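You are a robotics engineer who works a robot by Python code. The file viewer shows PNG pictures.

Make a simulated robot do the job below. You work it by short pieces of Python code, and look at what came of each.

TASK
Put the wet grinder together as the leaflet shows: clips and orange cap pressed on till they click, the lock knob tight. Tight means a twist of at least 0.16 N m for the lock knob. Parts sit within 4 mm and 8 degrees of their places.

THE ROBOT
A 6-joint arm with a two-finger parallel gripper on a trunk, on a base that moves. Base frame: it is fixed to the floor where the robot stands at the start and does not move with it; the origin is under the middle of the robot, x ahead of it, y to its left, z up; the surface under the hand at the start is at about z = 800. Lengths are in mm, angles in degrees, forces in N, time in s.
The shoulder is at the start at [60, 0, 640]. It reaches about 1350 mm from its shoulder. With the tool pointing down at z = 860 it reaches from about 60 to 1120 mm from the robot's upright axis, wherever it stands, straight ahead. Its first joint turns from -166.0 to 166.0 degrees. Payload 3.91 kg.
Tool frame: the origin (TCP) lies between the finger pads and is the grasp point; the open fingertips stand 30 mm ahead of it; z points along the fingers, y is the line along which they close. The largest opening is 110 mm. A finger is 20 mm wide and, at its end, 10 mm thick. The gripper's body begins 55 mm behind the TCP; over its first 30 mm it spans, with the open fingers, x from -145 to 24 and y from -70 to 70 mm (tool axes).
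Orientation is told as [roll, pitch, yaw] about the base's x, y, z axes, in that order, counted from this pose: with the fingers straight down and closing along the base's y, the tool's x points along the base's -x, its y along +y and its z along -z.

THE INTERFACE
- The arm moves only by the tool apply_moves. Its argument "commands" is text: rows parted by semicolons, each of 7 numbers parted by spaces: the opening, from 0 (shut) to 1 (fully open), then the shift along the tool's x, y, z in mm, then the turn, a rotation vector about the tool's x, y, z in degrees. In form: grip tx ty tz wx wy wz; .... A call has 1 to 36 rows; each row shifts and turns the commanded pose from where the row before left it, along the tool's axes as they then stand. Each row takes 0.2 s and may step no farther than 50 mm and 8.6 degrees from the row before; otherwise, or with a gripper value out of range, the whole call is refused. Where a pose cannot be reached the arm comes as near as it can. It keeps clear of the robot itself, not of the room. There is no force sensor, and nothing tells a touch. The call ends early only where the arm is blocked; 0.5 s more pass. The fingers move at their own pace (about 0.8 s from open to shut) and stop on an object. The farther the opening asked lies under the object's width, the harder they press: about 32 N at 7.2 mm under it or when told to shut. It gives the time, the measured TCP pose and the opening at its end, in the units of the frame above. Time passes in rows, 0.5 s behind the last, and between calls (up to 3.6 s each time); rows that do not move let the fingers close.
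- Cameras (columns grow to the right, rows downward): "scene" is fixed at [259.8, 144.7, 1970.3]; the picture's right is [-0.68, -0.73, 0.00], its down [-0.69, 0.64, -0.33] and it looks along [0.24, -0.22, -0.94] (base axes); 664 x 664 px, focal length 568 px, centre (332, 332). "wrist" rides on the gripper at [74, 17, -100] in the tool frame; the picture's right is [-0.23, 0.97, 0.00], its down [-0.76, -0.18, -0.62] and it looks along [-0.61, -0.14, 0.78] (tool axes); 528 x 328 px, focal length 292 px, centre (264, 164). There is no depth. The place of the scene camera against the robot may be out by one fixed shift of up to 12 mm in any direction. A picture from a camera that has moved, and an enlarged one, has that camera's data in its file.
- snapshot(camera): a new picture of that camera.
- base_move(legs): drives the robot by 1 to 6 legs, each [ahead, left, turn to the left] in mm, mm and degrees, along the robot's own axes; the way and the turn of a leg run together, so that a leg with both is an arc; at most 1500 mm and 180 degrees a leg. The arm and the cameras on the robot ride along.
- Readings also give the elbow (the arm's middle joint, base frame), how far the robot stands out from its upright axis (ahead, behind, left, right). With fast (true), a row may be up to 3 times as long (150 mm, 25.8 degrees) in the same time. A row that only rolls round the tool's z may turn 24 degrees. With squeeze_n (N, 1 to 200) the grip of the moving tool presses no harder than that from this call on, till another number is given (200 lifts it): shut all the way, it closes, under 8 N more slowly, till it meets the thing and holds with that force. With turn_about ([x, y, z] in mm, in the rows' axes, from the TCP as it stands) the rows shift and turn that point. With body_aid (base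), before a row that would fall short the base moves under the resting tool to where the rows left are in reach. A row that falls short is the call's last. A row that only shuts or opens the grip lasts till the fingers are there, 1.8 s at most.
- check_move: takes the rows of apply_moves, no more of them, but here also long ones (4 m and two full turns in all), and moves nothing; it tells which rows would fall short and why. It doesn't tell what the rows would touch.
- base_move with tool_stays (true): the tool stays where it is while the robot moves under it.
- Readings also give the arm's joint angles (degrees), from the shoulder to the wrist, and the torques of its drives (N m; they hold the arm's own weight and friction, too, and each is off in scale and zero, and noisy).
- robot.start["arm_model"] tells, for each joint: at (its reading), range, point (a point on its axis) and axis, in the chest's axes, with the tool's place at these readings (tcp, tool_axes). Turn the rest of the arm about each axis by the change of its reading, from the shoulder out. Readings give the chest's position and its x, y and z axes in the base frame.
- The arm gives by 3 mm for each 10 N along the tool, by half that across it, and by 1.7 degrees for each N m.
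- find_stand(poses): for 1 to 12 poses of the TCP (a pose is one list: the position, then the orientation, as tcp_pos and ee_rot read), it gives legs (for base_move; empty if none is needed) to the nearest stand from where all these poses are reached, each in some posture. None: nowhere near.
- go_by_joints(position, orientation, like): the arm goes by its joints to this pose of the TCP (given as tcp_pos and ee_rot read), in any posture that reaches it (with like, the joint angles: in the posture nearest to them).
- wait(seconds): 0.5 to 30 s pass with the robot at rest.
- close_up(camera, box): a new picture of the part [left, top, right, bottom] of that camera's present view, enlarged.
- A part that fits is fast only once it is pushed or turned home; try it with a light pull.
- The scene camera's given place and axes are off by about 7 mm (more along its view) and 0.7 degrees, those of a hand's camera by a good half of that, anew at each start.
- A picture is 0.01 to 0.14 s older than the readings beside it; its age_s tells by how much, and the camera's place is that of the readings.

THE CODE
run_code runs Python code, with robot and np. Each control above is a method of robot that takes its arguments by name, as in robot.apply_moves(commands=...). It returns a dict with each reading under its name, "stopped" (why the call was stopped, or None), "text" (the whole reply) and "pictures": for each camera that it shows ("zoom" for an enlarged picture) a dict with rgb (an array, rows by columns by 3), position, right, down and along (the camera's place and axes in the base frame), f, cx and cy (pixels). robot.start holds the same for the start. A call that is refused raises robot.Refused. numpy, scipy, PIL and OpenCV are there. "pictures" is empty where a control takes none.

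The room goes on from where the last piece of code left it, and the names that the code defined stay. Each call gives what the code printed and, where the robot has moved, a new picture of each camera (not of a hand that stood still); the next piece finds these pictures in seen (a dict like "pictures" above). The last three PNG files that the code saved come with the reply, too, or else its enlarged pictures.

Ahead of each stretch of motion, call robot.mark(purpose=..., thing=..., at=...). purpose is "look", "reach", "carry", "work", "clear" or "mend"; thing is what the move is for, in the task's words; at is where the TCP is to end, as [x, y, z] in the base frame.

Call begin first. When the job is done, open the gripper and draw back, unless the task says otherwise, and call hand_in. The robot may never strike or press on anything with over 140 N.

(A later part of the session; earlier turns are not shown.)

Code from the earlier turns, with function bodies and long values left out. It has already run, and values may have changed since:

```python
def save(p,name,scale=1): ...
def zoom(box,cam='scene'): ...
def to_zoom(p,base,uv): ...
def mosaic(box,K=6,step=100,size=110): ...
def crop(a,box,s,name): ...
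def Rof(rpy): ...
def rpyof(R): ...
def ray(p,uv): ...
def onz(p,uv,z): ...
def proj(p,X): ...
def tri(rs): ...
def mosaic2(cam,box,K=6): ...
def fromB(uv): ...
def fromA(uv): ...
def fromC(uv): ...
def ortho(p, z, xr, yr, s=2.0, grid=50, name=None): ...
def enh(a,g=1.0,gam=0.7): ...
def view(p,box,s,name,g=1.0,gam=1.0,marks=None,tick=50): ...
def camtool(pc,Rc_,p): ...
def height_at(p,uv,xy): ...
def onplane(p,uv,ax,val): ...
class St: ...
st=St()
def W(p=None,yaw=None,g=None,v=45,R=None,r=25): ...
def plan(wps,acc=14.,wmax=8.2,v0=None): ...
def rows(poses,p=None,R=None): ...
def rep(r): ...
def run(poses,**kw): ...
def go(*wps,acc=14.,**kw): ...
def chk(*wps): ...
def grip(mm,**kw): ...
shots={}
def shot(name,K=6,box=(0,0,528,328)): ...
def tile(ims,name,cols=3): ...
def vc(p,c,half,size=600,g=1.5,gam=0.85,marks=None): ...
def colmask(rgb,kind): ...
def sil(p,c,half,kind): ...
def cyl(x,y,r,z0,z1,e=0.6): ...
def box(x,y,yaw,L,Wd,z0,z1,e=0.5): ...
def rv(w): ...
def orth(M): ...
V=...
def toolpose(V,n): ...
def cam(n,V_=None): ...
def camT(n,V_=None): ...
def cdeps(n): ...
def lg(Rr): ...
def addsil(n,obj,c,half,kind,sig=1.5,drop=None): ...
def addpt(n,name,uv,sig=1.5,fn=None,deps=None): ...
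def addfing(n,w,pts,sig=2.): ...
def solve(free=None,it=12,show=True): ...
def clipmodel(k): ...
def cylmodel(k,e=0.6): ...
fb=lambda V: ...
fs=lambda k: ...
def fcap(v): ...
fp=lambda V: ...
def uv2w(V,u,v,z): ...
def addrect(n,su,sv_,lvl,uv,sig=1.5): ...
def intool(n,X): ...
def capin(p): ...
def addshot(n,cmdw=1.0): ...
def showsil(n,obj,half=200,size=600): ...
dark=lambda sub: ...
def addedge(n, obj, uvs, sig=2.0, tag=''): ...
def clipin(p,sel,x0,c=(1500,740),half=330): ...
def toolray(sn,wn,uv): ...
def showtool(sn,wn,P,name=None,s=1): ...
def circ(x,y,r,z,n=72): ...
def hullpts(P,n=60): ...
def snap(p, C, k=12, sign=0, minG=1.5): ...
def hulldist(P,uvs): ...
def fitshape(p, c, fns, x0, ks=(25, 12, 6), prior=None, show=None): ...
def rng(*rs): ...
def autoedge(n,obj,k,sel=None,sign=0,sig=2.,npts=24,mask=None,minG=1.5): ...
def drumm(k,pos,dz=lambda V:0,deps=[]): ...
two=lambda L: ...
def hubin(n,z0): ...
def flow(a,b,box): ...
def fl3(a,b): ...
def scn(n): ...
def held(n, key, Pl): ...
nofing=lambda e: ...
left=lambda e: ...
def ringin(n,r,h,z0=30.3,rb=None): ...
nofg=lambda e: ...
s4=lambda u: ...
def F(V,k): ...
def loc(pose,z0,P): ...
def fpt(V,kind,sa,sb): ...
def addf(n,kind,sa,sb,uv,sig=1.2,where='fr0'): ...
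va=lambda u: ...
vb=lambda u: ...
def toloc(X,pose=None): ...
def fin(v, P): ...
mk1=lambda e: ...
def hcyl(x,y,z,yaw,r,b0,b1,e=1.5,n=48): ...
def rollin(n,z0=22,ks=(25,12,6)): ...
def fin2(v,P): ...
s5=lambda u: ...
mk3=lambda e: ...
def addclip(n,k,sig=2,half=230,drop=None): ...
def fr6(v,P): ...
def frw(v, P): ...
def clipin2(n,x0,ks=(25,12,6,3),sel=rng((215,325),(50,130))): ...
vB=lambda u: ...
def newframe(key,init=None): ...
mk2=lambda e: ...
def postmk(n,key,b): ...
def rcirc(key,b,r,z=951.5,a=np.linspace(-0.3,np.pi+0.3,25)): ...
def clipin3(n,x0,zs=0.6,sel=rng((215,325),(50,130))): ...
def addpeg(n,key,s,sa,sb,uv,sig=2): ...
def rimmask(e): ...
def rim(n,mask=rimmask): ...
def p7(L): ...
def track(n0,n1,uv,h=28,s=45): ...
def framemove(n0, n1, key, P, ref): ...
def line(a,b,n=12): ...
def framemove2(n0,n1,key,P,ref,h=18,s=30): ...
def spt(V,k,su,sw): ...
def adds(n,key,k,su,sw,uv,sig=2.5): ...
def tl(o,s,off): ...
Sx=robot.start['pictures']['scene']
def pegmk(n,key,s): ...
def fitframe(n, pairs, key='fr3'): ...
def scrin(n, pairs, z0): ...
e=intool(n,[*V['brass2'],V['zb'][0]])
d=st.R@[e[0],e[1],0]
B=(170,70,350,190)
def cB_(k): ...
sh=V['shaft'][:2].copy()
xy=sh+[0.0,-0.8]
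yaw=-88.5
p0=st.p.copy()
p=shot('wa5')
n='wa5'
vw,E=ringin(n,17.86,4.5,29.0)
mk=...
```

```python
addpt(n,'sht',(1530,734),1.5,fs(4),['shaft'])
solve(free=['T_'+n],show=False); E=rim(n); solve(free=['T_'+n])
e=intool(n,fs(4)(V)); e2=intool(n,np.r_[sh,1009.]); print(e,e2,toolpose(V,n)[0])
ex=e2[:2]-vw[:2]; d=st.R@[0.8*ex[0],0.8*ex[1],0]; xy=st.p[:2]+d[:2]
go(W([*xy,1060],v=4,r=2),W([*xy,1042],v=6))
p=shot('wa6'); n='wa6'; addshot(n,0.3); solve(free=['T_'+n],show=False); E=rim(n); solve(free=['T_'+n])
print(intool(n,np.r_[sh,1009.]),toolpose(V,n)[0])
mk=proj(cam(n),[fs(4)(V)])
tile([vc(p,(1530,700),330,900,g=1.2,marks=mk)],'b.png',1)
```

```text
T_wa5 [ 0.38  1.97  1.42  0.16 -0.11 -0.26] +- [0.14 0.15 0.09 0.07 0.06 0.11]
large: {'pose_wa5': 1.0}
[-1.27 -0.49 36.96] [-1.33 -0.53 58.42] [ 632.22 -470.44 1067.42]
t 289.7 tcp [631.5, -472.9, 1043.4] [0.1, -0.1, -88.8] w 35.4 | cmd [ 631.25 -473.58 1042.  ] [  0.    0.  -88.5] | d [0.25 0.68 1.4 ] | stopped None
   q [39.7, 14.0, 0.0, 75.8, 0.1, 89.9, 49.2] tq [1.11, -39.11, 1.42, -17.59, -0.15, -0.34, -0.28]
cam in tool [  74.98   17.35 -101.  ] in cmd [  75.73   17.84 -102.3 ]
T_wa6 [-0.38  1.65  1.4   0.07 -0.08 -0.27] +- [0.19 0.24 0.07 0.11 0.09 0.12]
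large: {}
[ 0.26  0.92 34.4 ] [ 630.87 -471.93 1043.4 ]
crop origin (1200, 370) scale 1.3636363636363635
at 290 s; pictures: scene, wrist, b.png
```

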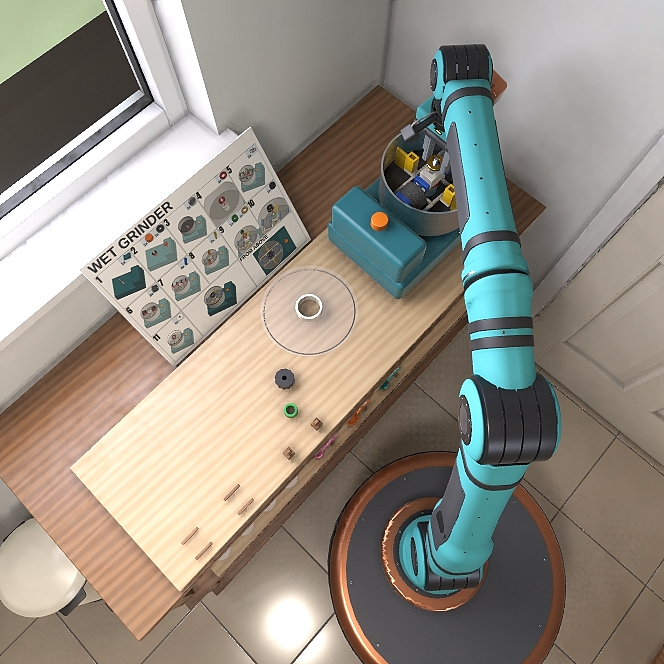

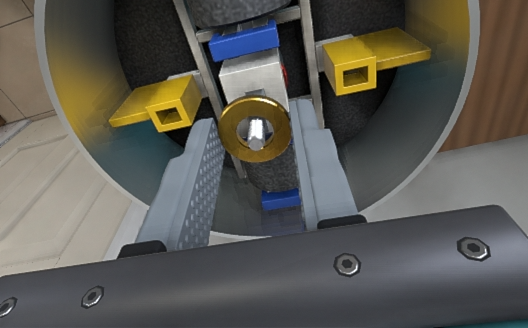

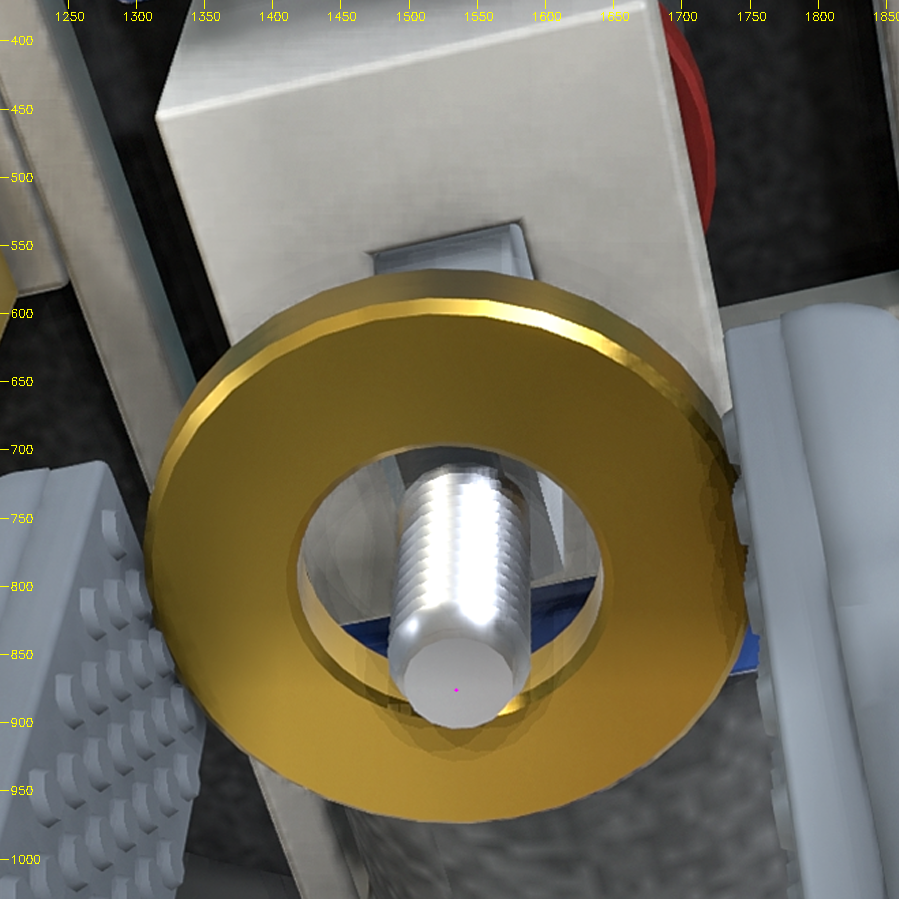

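```python
d=st.R@[0.4,0.55,0]; xy=st.p[:2]+d[:2]
go(W([*xy,1039.5],v=2,r=1),W([*xy,1032],v=3,r=1),W([*xy,1017.7],v=5))
p=shot('wa7'); n='wa7'; addshot(n,0.3); solve(free=['T_'+n],show=False); E=rim(n); solve(free=['T_'+n])
print(intool(n,np.r_[sh,990.1]),toolpose(V,n)[0]); ringin(n,17.86,4.5,29.0)
tile([vc(p,(1530,760),400,900,g=1.2)],'b.png',1)
```

```text
t 291.5 tcp [631.2, -470.7, 1019.8] [0.1, 0.0, -88.8] w 35.4 | cmd [ 631.79 -473.16 1017.7 ] [  0.    0.  -88.5] | d [-0.59  2.46  2.1 ] | stopped None
   q [39.6, 13.9, 0.0, 78.4, 0.1, 87.5, 49.2] tq [-0.12, -38.45, 1.0, -16.68, -0.3, -0.26, -0.31]
cam in tool [ 73.42  19.22 -99.57] in cmd [  75.79   18.9  -101.7 ]
T_wa7 [ 0.25  1.29  1.47  0.02 -0.09 -0.25] +- [0.19 0.24 0.11 0.11 0.11 0.12]
large: {}
[ 0.25 -0.24 29.07] [ 632.04 -471.87 1019.17]
fit [ 0.06  0.23 28.85] med res 0.42 n 39
crop origin (1130, 360) scale 1.125
at 291 s; pictures: scene, wrist, b.png
```

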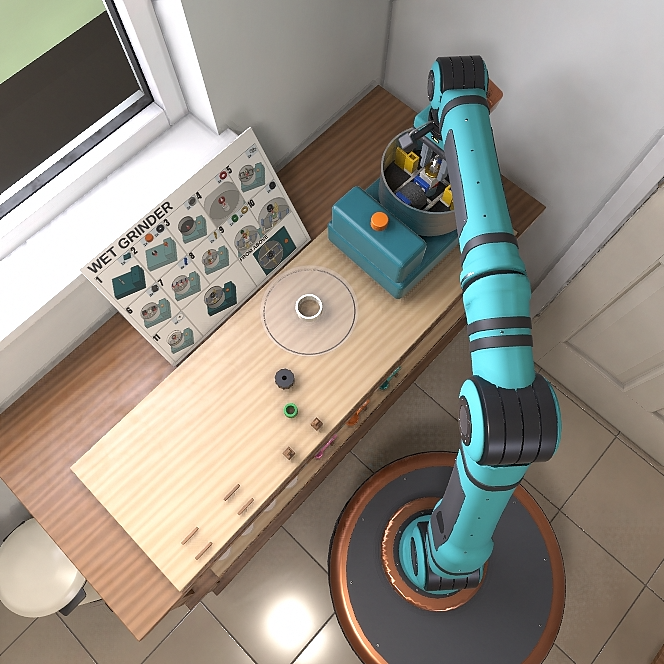

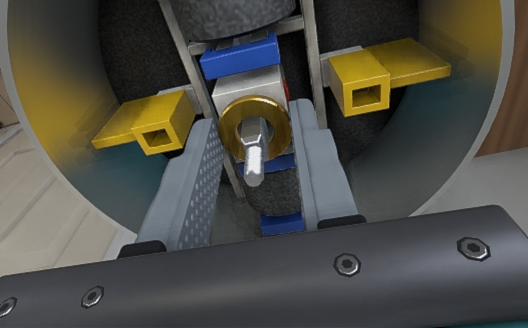

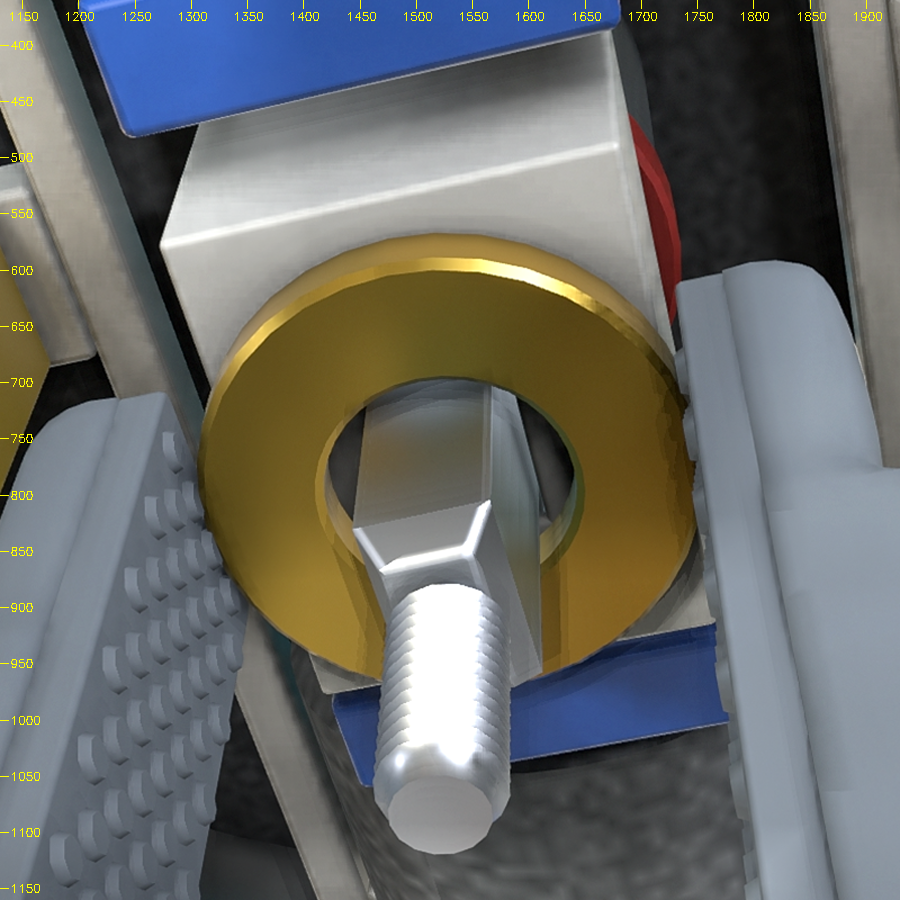

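```python
robot.mark(purpose='clear',thing='brass washer',at=[float(xy[0]),float(xy[1]),1078.])
grip(44)
gs=V['green'].copy()
robot.mark(purpose='reach',thing='green spacer',at=[float(gs[0]),float(gs[1]),846.])
go(W([*xy,1045],v=16,r=5),W([*xy,1084],r=18),W([555,-180,1075],g=40,r=80),W([gs[0],gs[1]-1,965],r=50),W([gs[0],gs[1]-1,885]))
p=shot('gr1'); n='gr1'; addshot(n,0.5)
addsil(n,'green',proj(cam(n),[gs[0],gs[1],822]),260,'green',2)
solve(free=['T_'+n,'green'])
e=intool(n,[*V['green'][:2],V['zb'][0]]); print(e)
view(p,(0,0,3168,1968),0.4,'a.png',1.0,1.0,tick=200)
shots['S14']=mosaic2('scene',[375,120,495,240],6)
view(shots['S14'],(150,150,600,600),2,'b.png',1.2,0.9,tick=100)
```

```text
t 292.0 tcp [631.7, -472.6, 1019.2] [0.0, 0.2, -88.3] w 44.1 | cmd [ 631.79 -473.16 1017.7 ] [  0.    0.  -88.5] | d [-0.09  0.56  1.5 ] | stopped None
   q [39.6, 14.0, 0.0, 78.4, 0.1, 87.5, 48.7] tq [0.95, -40.07, 1.52, -17.95, 0.01, -0.34, -0.35]
t 297.1 tcp [492.9, 54.0, 884.4] [0.0, -0.3, -88.3] w 40.3 | cmd [494.05  52.28 885.  ] [  0.    0.  -88.5] | d [-1.15  1.72 -0.6 ] | stopped None
   q [-7.1, -13.9, 0.0, 123.0, -0.2, 70.9, 95.6] tq [1.0, -9.69, 1.43, -17.71, -0.04, -0.16, -0.32]
cam in tool [  72.09   17.56 -100.58] in cmd [ 74.42  16.2  -99.6 ]
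green [493.94  53.22  13.73  18.3 ] +- [0.12 0.13 0.1  0.44]
T_gr1 [-0.56  0.4  -0.6  -0.14  0.01  0.08] +- [0.17 0.24 0.42 0.1  0.1  0.1 ]
large: {}
[ 0.7   0.49 71.9 ]
at 297 s; pictures: scene, wrist, a.png, b.png
```

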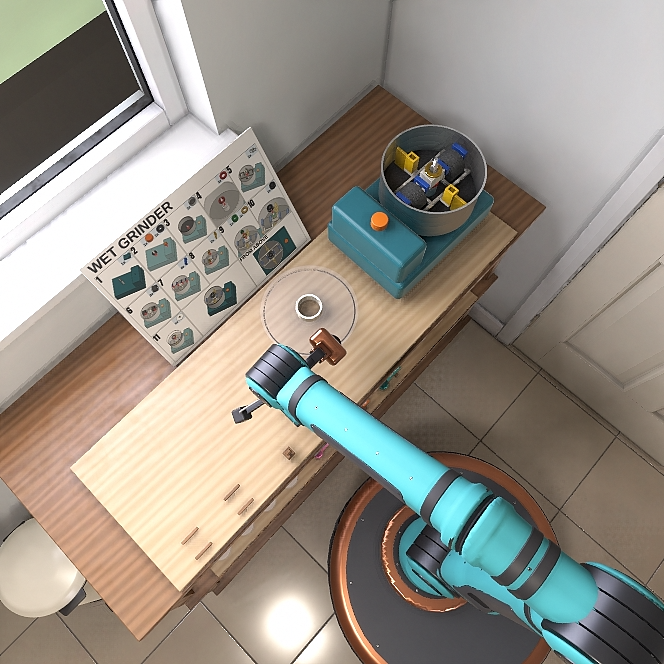

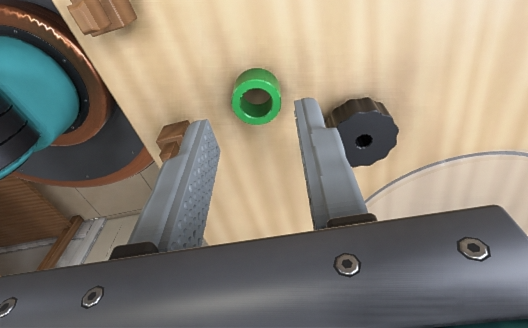

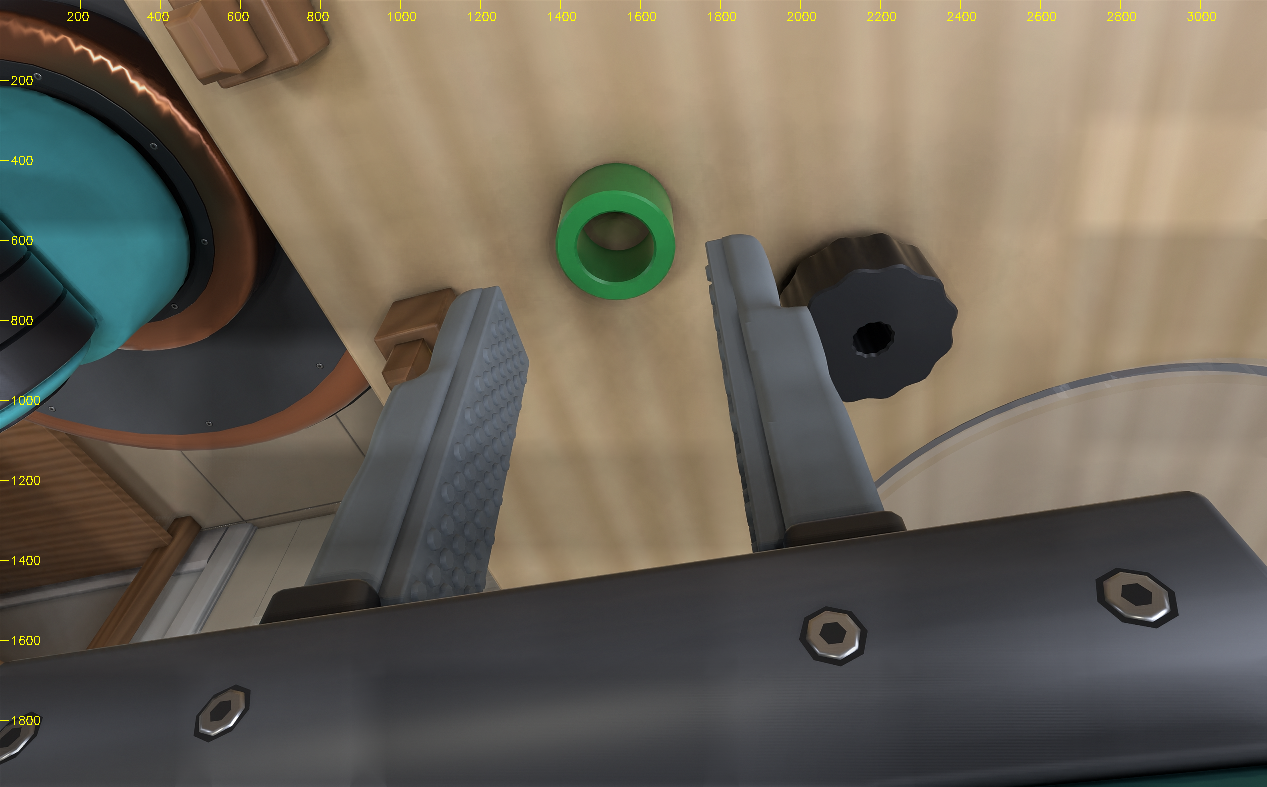

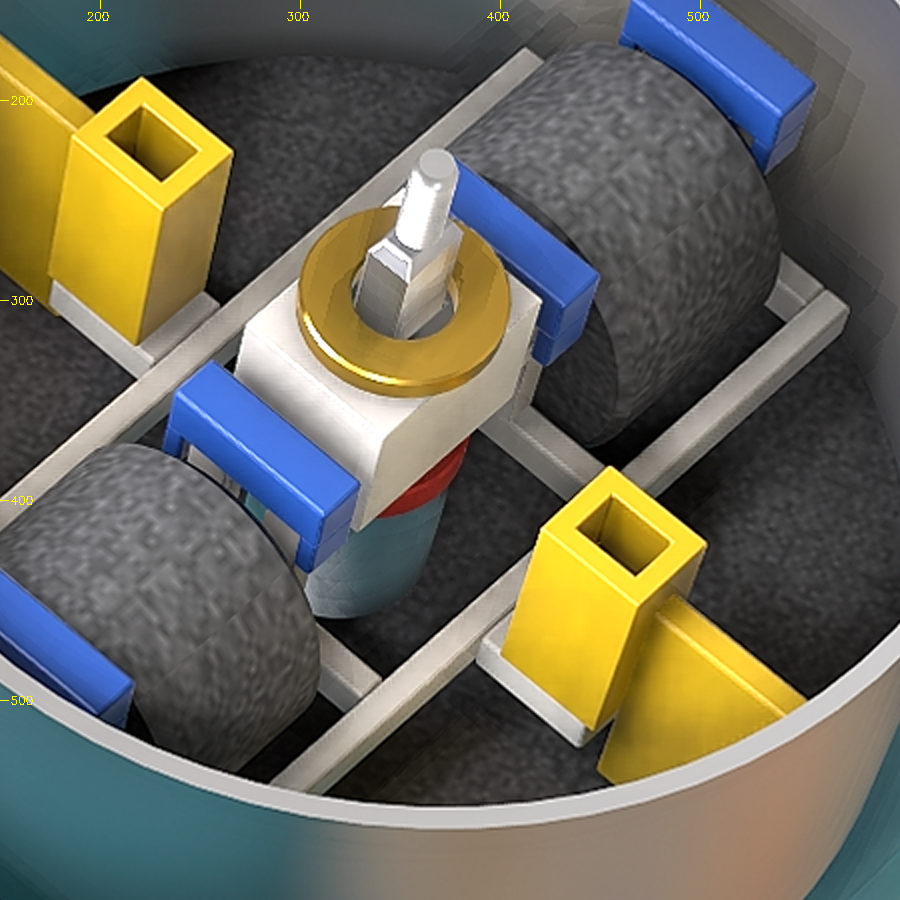

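```python
d=st.R@[e[0],e[1],0]; xy=st.p[:2]+d[:2]
go(W([*xy,872],v=10,r=3),W([*xy,847.0],v=9))
grip(0,squeeze_n=16)
p=shot('gr2'); vg,E=ringin('gr2',13.73,18.3,34)
assert 25<st.last['gripper_width']<28.5 and abs(vg[0])<3
xy=sh+[0.2,-1.4]-(st.R@[vg[0],0,0])[:2]
robot.mark(purpose='carry',thing='green spacer',at=[float(xy[0]),float(xy[1]),1028.5])
p0=st.p.copy()
go(W([p0[0],p0[1],940],r=45),W([570,-200,1088],r=80),W([xy[0],xy[1],1088],r=12),W([xy[0],xy[1],1070],v=10))
p=shot('gr3'); n='gr3'; addshot(n,0.4); solve(free=['T_'+n],show=False); E=rim(n); solve(free=['T_'+n])
vg,E=ringin(n,13.73,18.3,vg[2])
print(intool(n,fs(4)(V)),intool(n,np.r_[sh,1009.]),toolpose(V,n)[0])
mk=proj(cam(n),[fs(4)(V)])
tile([vc(p,(1530,700),330,900,g=1.2,marks=np.concatenate([mk,E[0]]))],'b.png',1)
```

```text
t 298.5 tcp [495.1, 53.3, 846.1] [0.0, -0.3, -88.3] w 40.3 | cmd [494.53  53.   847.  ] [  0.    0.  -88.5] | d [ 0.57  0.3  -0.9 ] | stopped None
   q [-7.1, -12.6, 0.0, 126.1, -0.2, 66.5, 95.6] tq [1.58, -11.91, 1.49, -17.3, -0.17, -0.25, -0.43]
t 299.5 tcp [495.3, 53.6, 846.0] [-0.1, -0.3, -88.3] w 27.1 | cmd [494.53  53.   847.  ] [  0.    0.  -88.5] | d [ 0.77  0.6  -1.  ] | stopped None
   q [-7.1, -12.6, 0.0, 126.0, -0.2, 66.6, 95.6] tq [1.58, -11.89, 1.81, -18.04, -0.11, -0.06, -0.33]
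cam in tool [  74.42   16.15 -101.02] in cmd [ 75.59  16.86 -99.6 ]
fit [-0.04  0.16 34.52] med res 0.45 n 36
t 304.5 tcp [633.3, -471.5, 1071.4] [-0.1, -0.3, -88.3] w 27.1 | cmd [ 632.04 -472.98 1070.  ] [  0.    0.  -88.5] | d [1.26 1.48 1.4 ] | stopped None
   q [39.5, 14.5, 0.0, 72.3, -0.2, 93.0, 48.9] tq [0.7, -40.27, 1.14, -17.54, -0.22, -0.2, -0.2]
cam in tool [ 72.53  15.9  -99.91] in cmd [  74.55   17.12 -100.9 ]
T_gr3 [-0.34  0.4   0.56 -0.14  0.14  0.06] +- [0.22 0.27 0.09 0.09 0.09 0.11]
large: {}
fit [ 0.26  0.24 33.83] med res 0.41 n 36
[ 1.06  0.27 40.09] [ 1.11  0.33 61.55] [ 631.69 -472.58 1070.56]
crop origin (1200, 370) scale 1.3636363636363635
at 304 s; pictures: scene, wrist, b.png
```

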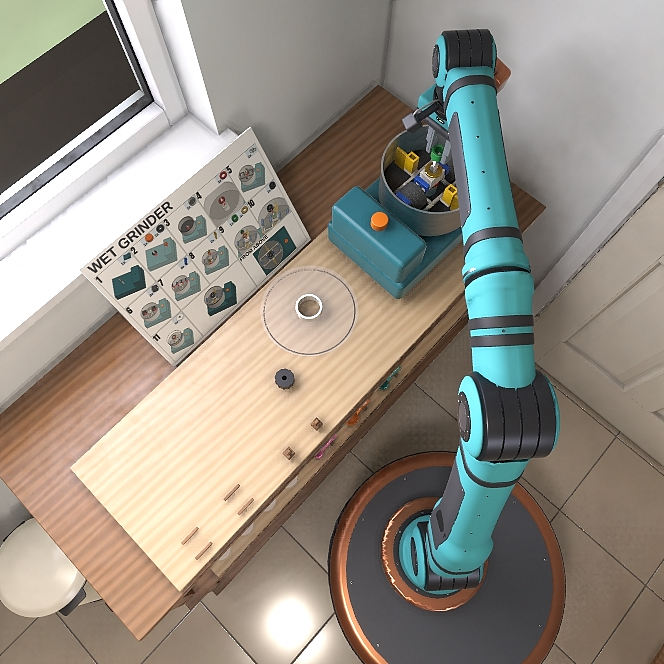

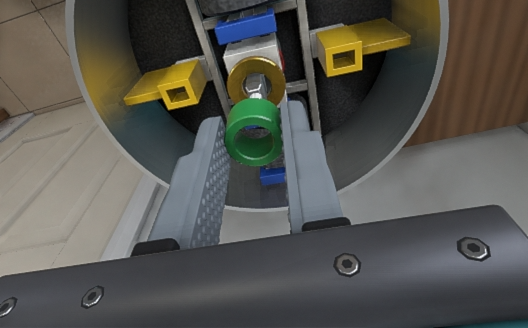

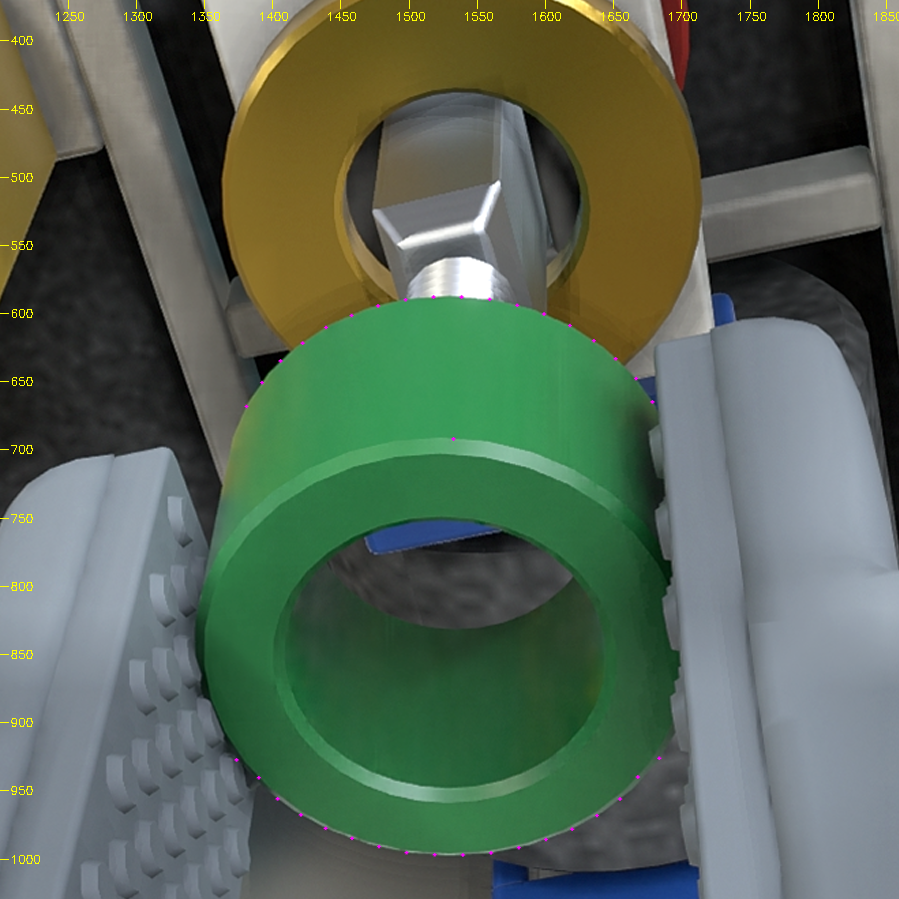

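```python
q=np.mean([intool(n,onz(cam(n),uv,1009.2)) for uv in((1474,522),(1567,503))],0); q[0]-=6.95; print(q)
ex=0.5*(q[:2]+[1.11,0.33])-[0.15,0.2]; print(ex)
d=st.R@[0.8*ex[0],0.8*ex[1],0]; xy=st.p[:2]+d[:2]
go(W([*xy,1063],v=4,r=2),W([*xy,1047.5],v=6))
p=shot('gr4'); n='gr4'; addshot(n,0.3); solve(free=['T_'+n],show=False); E=rim(n); solve(free=['T_'+n])
print(intool(n,np.r_[sh,1009.]),toolpose(V,n)[0])
mk=proj(cam(n),[fs(4)(V)])
tile([vc(p,(1530,700),330,900,g=1.2,marks=mk)],'b.png',1)
```

```text
[ 1.5   0.39 61.34]
[1.16 0.16]
t 305.8 tcp [631.8, -469.6, 1049.4] [-0.1, -0.2, -88.3] w 27.1 | cmd [ 632.14 -472.05 1047.5 ] [  0.    0.  -88.5] | d [-0.34  2.45  1.9 ] | stopped None
   q [39.4, 14.1, 0.0, 75.1, -0.2, 90.6, 49.0] tq [0.18, -40.11, 2.04, -18.4, -0.17, -0.4, -0.28]
cam in tool [ 73.25  17.72 -99.89] in cmd [  76.12   17.36 -101.5 ]
T_gr4 [-0.74  1.51  1.29 -0.12  0.2   0.08] +- [0.2  0.25 0.07 0.1  0.09 0.12]
large: {}
[-1.01  0.55 39.79] [ 631.4  -470.54 1048.79]
crop origin (1200, 370) scale 1.3636363636363635
at 306 s; pictures: scene, wrist, b.png
```

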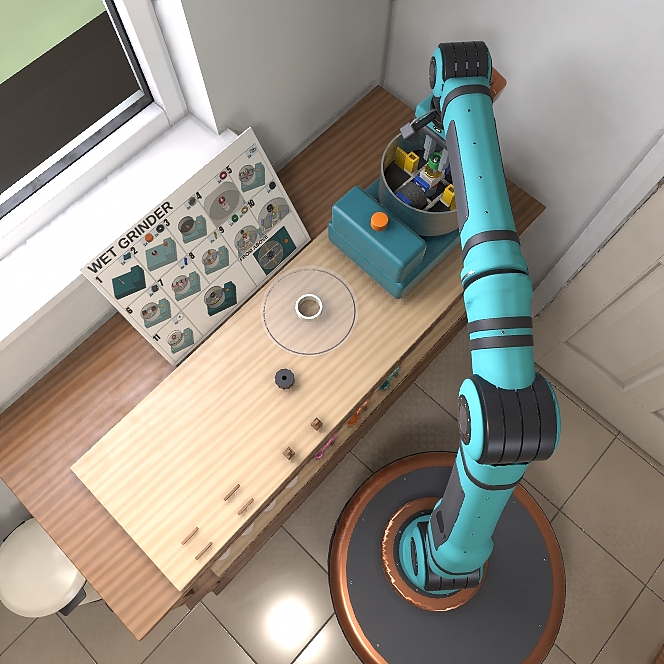

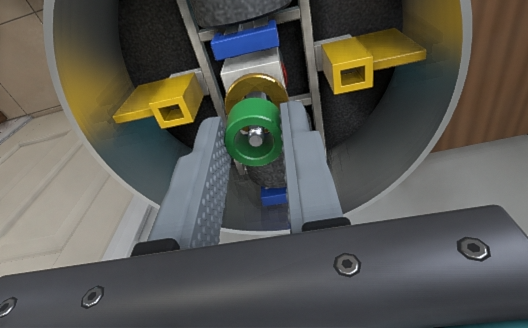

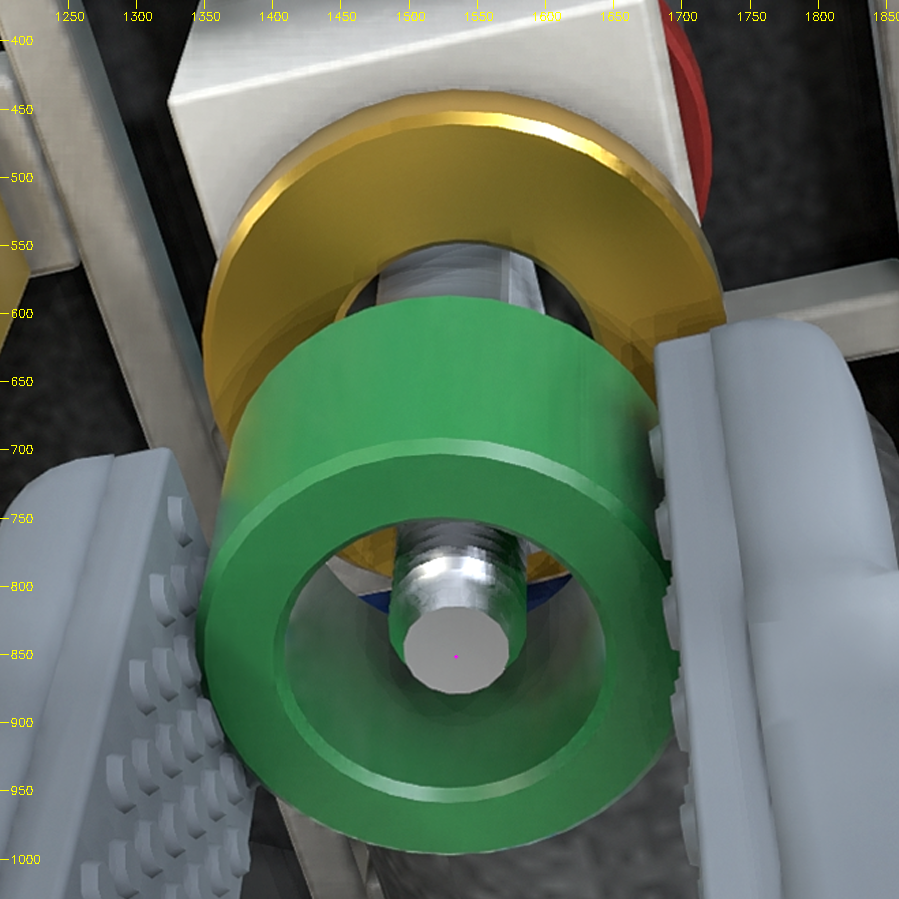

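```python
d=st.R@[-0.45,0.3,0]; xy=st.p[:2]+d[:2]
go(W([*xy,1044],v=2.5,r=1),W([*xy,1038],v=3,r=1),W([*xy,1026.7],v=4.5))
p=shot('gr5'); n='gr5'; addshot(n,0.3); solve(free=['T_'+n],show=False); E=rim(n); solve(free=['T_'+n])
print(intool(n,np.r_[sh,994.6]),toolpose(V,n)[0]); ringin(n,13.73,18.3,34.0)
tile([vc(p,(1530,760),400,900,g=1.2)],'b.png',1)
ims=[]
for k in('S0','sA1','sA2','gr1','sB1','cC1'):
    if 'T_'+k not in V and k[0]!='S': addshot(k,0.5); solve(free=['T_'+k],show=False)
    c=proj(cam(k),np.array([553,14,826.])); ims.append(vc(shots[k],c,90 if k=='S0' else 330,600,g=1.6,gam=0.75))
tile(ims,'a.png',3)
```

```text
t 307.5 tcp [633.1, -472.2, 1029.1] [0.0, -0.3, -88.3] w 27.1 | cmd [ 632.45 -472.49 1026.7 ] [  0.    0.  -88.5] | d [0.65 0.29 2.4 ] | stopped None
   q [39.5, 14.0, 0.0, 77.2, -0.2, 88.5, 49.0] tq [0.95, -37.47, 1.71, -15.83, -0.23, 0.02, -0.21]
cam in tool [  73.87   18.02 -100.89] in cmd [  74.73   18.41 -102.9 ]
T_gr5 [-0.18  0.97  2.88 -0.13  0.12  0.1 ] +- [0.17 0.22 0.06 0.11 0.09 0.12]
large: {}
[-0.01 -0.36 34.98] [ 632.26 -471.52 1029.58]
fit [ 0.31  0.25 33.72] med res 0.46 n 32
crop origin (1130, 360) scale 1.125
crop origin (1385, 1570) scale 3.3333333333333335
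crop origin (2313, 166) scale 0.9090909090909091
crop origin (2484, 306) scale 0.9090909090909091
crop origin (1846, 508) scale 0.9090909090909091
crop origin (2222, 745) scale 0.9090909090909091
crop origin (1444, 696) scale 0.9090909090909091
at 308 s; pictures: scene, wrist, b.png, a.png
```

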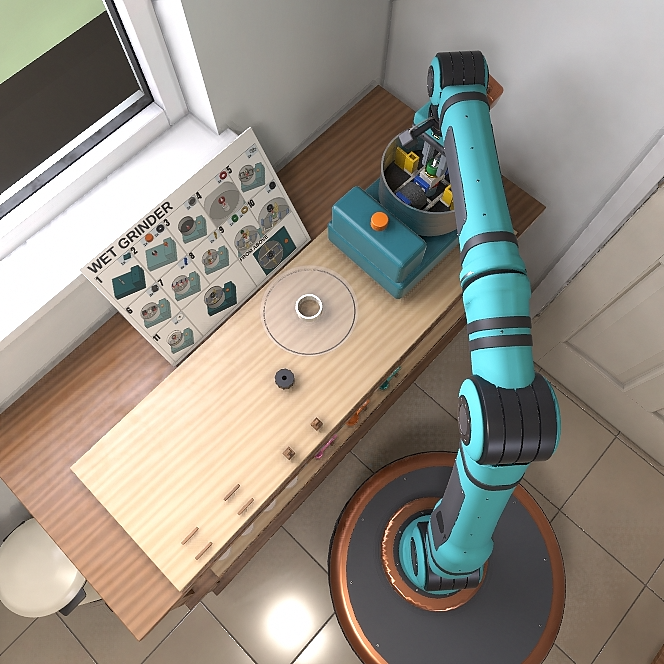

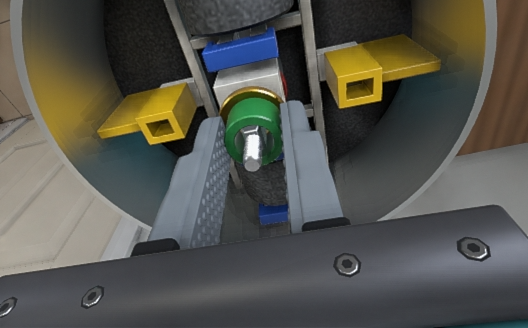

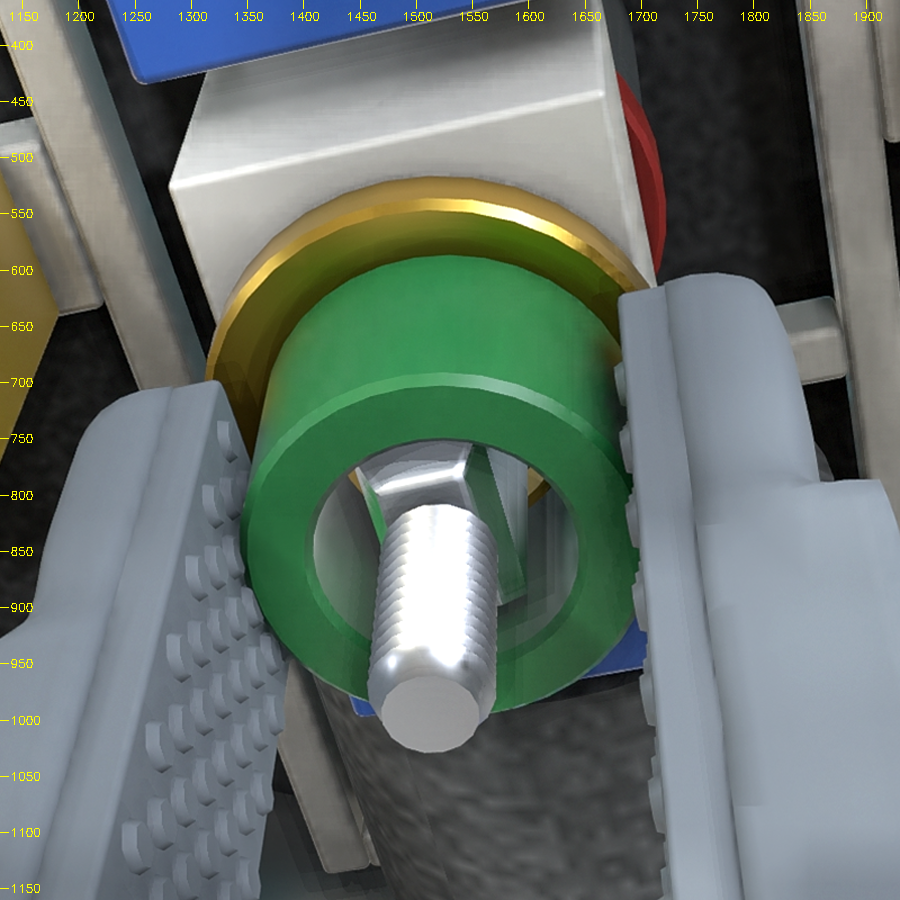

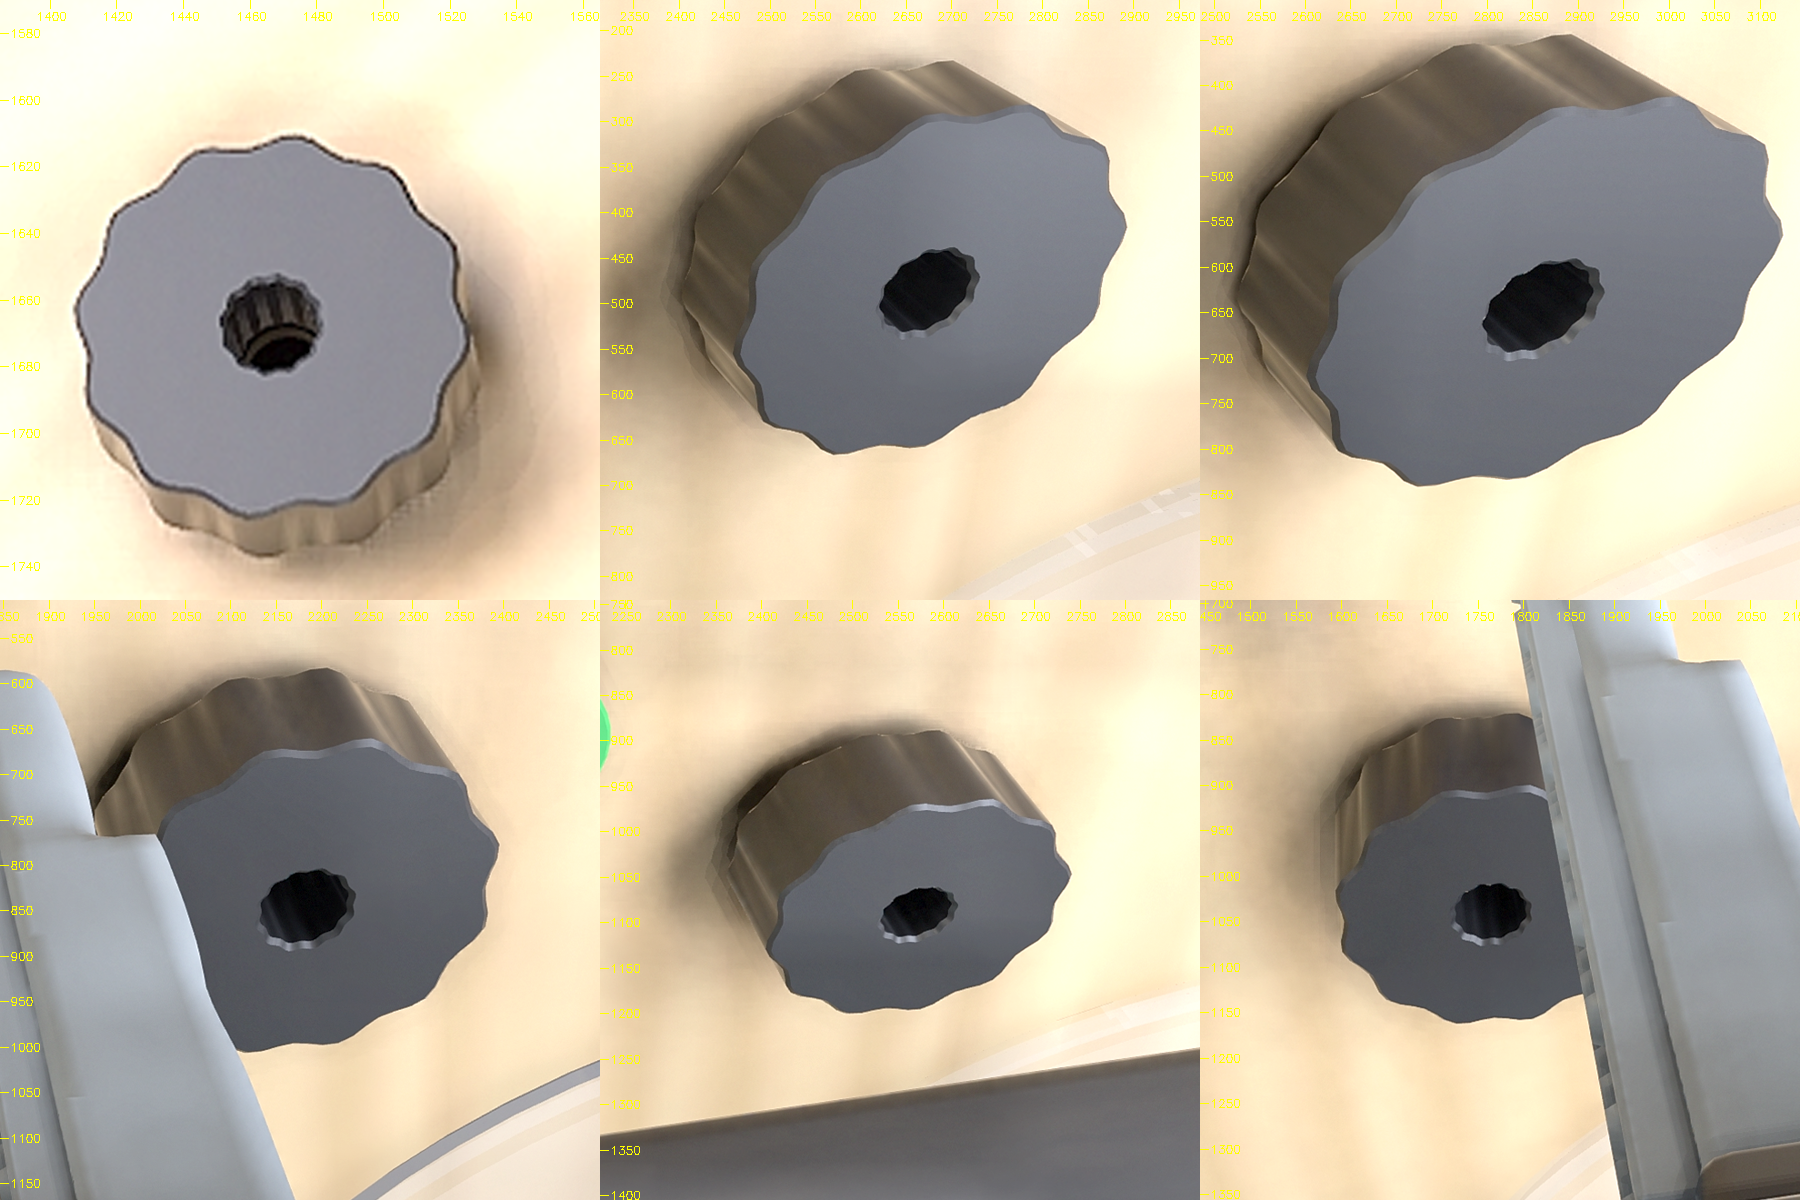

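```python
V['knob']=np.array([553.,14.,835.])
for k,uv in {'S0':(1466.3,1667.5),'sA1':(2673.8,487.2),'sA2':(2861.3,645.9),'gr1':(2183.7,847.9),'sB1':(2571.8,1090.4),'cC1':(1765.2,1041.4)}.items(): addpt(k,'knob',uv,1.0 if k=='S0' else 2.5)
solve(free=['knob','T_sA2'])
zk=V['knob'][2]
for k,f_,L in (('sA1',tl((2313,166),0.90909,(600,0)),[(1127,226),(1108,150),(1031,107),(1096,317),(1020,398),(920,447),(835,455),(762,424),(736,352)]),('gr1',tl((1846,508),0.90909,(0,600)),[(499,845),(487,923),(424,994),(335,1044),(245,1052),(460,778),(372,740)]),('S0',tl((1385,1570),3.33333,(0,0)),[(296,134),(395,171),(457,246),(470,343),(77,306),(113,214),(193,152),(252,515),(356,500)])):
    o=[]
    for uv in L:
        X=onz(cam(k),f_(uv),zk-0.4)[:2]-V['knob'][:2]; o.append((round(float(np.hypot(*X)),1),round(float(np.degrees(np.arctan2(X[1],X[0]))%30),1)))
    print(k,o)
for k,f_,L in (('sA1',tl((2313,166),0.90909,(600,0)),[(952,61),(858,70),(683,283)]),('gr1',tl((1846,508),0.90909,(0,600)),[(327,668),(232,677),(410,700)])):
    o=[]
    for uv in L:
        X=onz(cam(k),f_(uv),V['zb'][0])[:2]-V['knob'][:2]; o.append((round(float(np.hypot(*X)),1),round(float(np.degrees(np.arctan2(X[1],X[0]))%30),1)))
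    print('bottom',k,o)
for uv in((978,270),(879,318),(950,248),(903,337)): print(np.linalg.norm(onz(cam('sA1'),tl((2313,166),0.90909,(600,0))(uv),zk)[:2]-V['knob'][:2]).round(2))
print(robot.start['arm_model']); print(V['shaft'])
```

```text
T_sA2 [-0.14  1.08  0.41 -0.1   0.16 -0.04] +- [0.31 0.32 0.42 0.1  0.1  0.1 ]
knob [551.5   18.54 833.99] +- [0.19 0.27 0.4 ]
large: {}
sA1 [(20.6, 11.5), (20.6, 9.7), (20.3, 10.9), (20.7, 11.8), (20.7, 11.1), (20.6, 9.4), (20.8, 11.8), (21.1, 11.7), (20.5, 11.4)]
gr1 [(20.5, 11.1), (20.6, 12.7), (19.9, 12.1), (20.5, 10.1), (20.5, 11.0), (20.3, 10.1), (20.4, 11.3)]
S0 [(20.3, 11.4), (20.4, 9.8), (20.7, 10.5), (20.7, 11.1), (20.2, 11.9), (20.4, 12.2), (20.3, 12.3), (20.4, 13.1), (20.9, 13.3)]
bottom sA1 [(19.9, 3.0), (18.6, 4.5), (19.0, 14.0)]
bottom gr1 [(18.6, 5.2), (18.1, 8.5), (20.4, 2.7)]
5.28
5.32
5.11
5.38
{'at': [48.48, -3.05, 0.0, 84.72, -0.05, 98.17, -48.5], 'range': [[-164.0, 164.0], [-84.0, 118.0], [0.0, 0.0], [2.0, 147.0], [-164.0, 164.0], [-115.0, 115.0], [-172.0, 172.0]], 'point': [[-1.0, 0.7, -149.3], [-1.4, 0.8, 0.7], [-8.0, 8.2, 178.2], [7.0, -9.3, 595.1], [117.3, -133.9, 666.6], [361.2, -409.5, 721.4], [361.5, -409.8, 651.5]], 'axis': [[0.0021, -0.0013, -1.0], [0.7487, 0.6629, 0.0007], [0.0, 0.0, 0.0], [0.7487, 0.6629, 0.0007], [0.6556, -0.7406, 0.1473], [0.7488, 0.6628, -0.0001], [0.0034, -0.004, -1.0]], 'slides': [False, False, False, False, False, False, False], 'tcp': [361.9, -410.3, 516.5], 'tool_axes': [[-1.0, -0.0002, -0.0034], [-0.0002, 1.0, -0.004], [0.0034, -0.004, -1.0]]}
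[ 631.84 -471.61  892.59  962.4  1030.46]
at 308 s; pictures: none, as the robot has not moved
```

```python
for uv in((175,365),(312,240)): print(onz(Sx,uv,806).round(0))
kn=V['knob'][:2].copy()
wps=[W([*xy,1050],v=16,r=5),W([*xy,1086],r=18),W([590,-210,1078],yaw=-30,g=54,r=80),W([kn[0],kn[1]-1,965],yaw=22,r=50),W([kn[0],kn[1]-1,886],yaw=26.3)]
chk(*wps,W([kn[0],kn[1],848]),W([kn[0],kn[1],950]),W([590,-210,1090],yaw=75),W([*xy,1090],yaw=126),W([*xy,1050]),W(yaw=30),W(yaw=-90),W(yaw=-208))
robot.mark(purpose='clear',thing='green spacer',at=[float(xy[0]),float(xy[1]),1080.])
grip(38)
robot.mark(purpose='reach',thing='lock knob',at=[float(kn[0]),float(kn[1]),847.])
go(*wps)
p=shot('kn1'); n='kn1'; addshot(n,0.5)
view(p,(0,0,3168,1968),0.4,'a.png',1.0,1.0,tick=200)
shots['S15']=mosaic2('scene',[375,120,495,240],6)
tile([view(shots['S15'],(200,170,520,490),2.5,None,1.2,0.9,tick=100),vc(p,(1540,600),300,800,g=1.6,gam=0.75)],'b.png',2)
```

```text
[730. 165. 806.]
[ 754. -250.  806.]
78 rows; every row is in reach
t 308.1 tcp [633.9, -471.0, 1028.3] [0.0, -0.3, -88.3] w 38.0 | cmd [ 632.45 -472.49 1026.7 ] [  0.    0.  -88.5] | d [1.45 1.49 1.6 ] | stopped None
   q [39.5, 14.0, 0.0, 77.5, -0.2, 88.2, 48.9] tq [1.0, -39.77, 1.34, -18.8, -0.15, -0.35, -0.29]
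t 313.5 tcp [550.2, 19.4, 886.0] [-0.2, 0.4, 26.1] w 54.1 | cmd [551.5   17.54 886.  ] [ 0.   0.  26.3] | d [-1.3   1.86  0.  ] | stopped None
   q [-2.4, -8.4, 0.0, 118.1, -0.3, 70.5, -23.7] tq [0.74, -15.96, 1.38, -18.36, 0.25, -0.33, -0.32]
cam in tool [ 73.24  17.27 -99.05] in cmd [ 72.83  20.1  -99.5 ]
crop origin (1240, 300) scale 1.3333333333333333
at 313 s; pictures: scene, wrist, a.png, b.png
```

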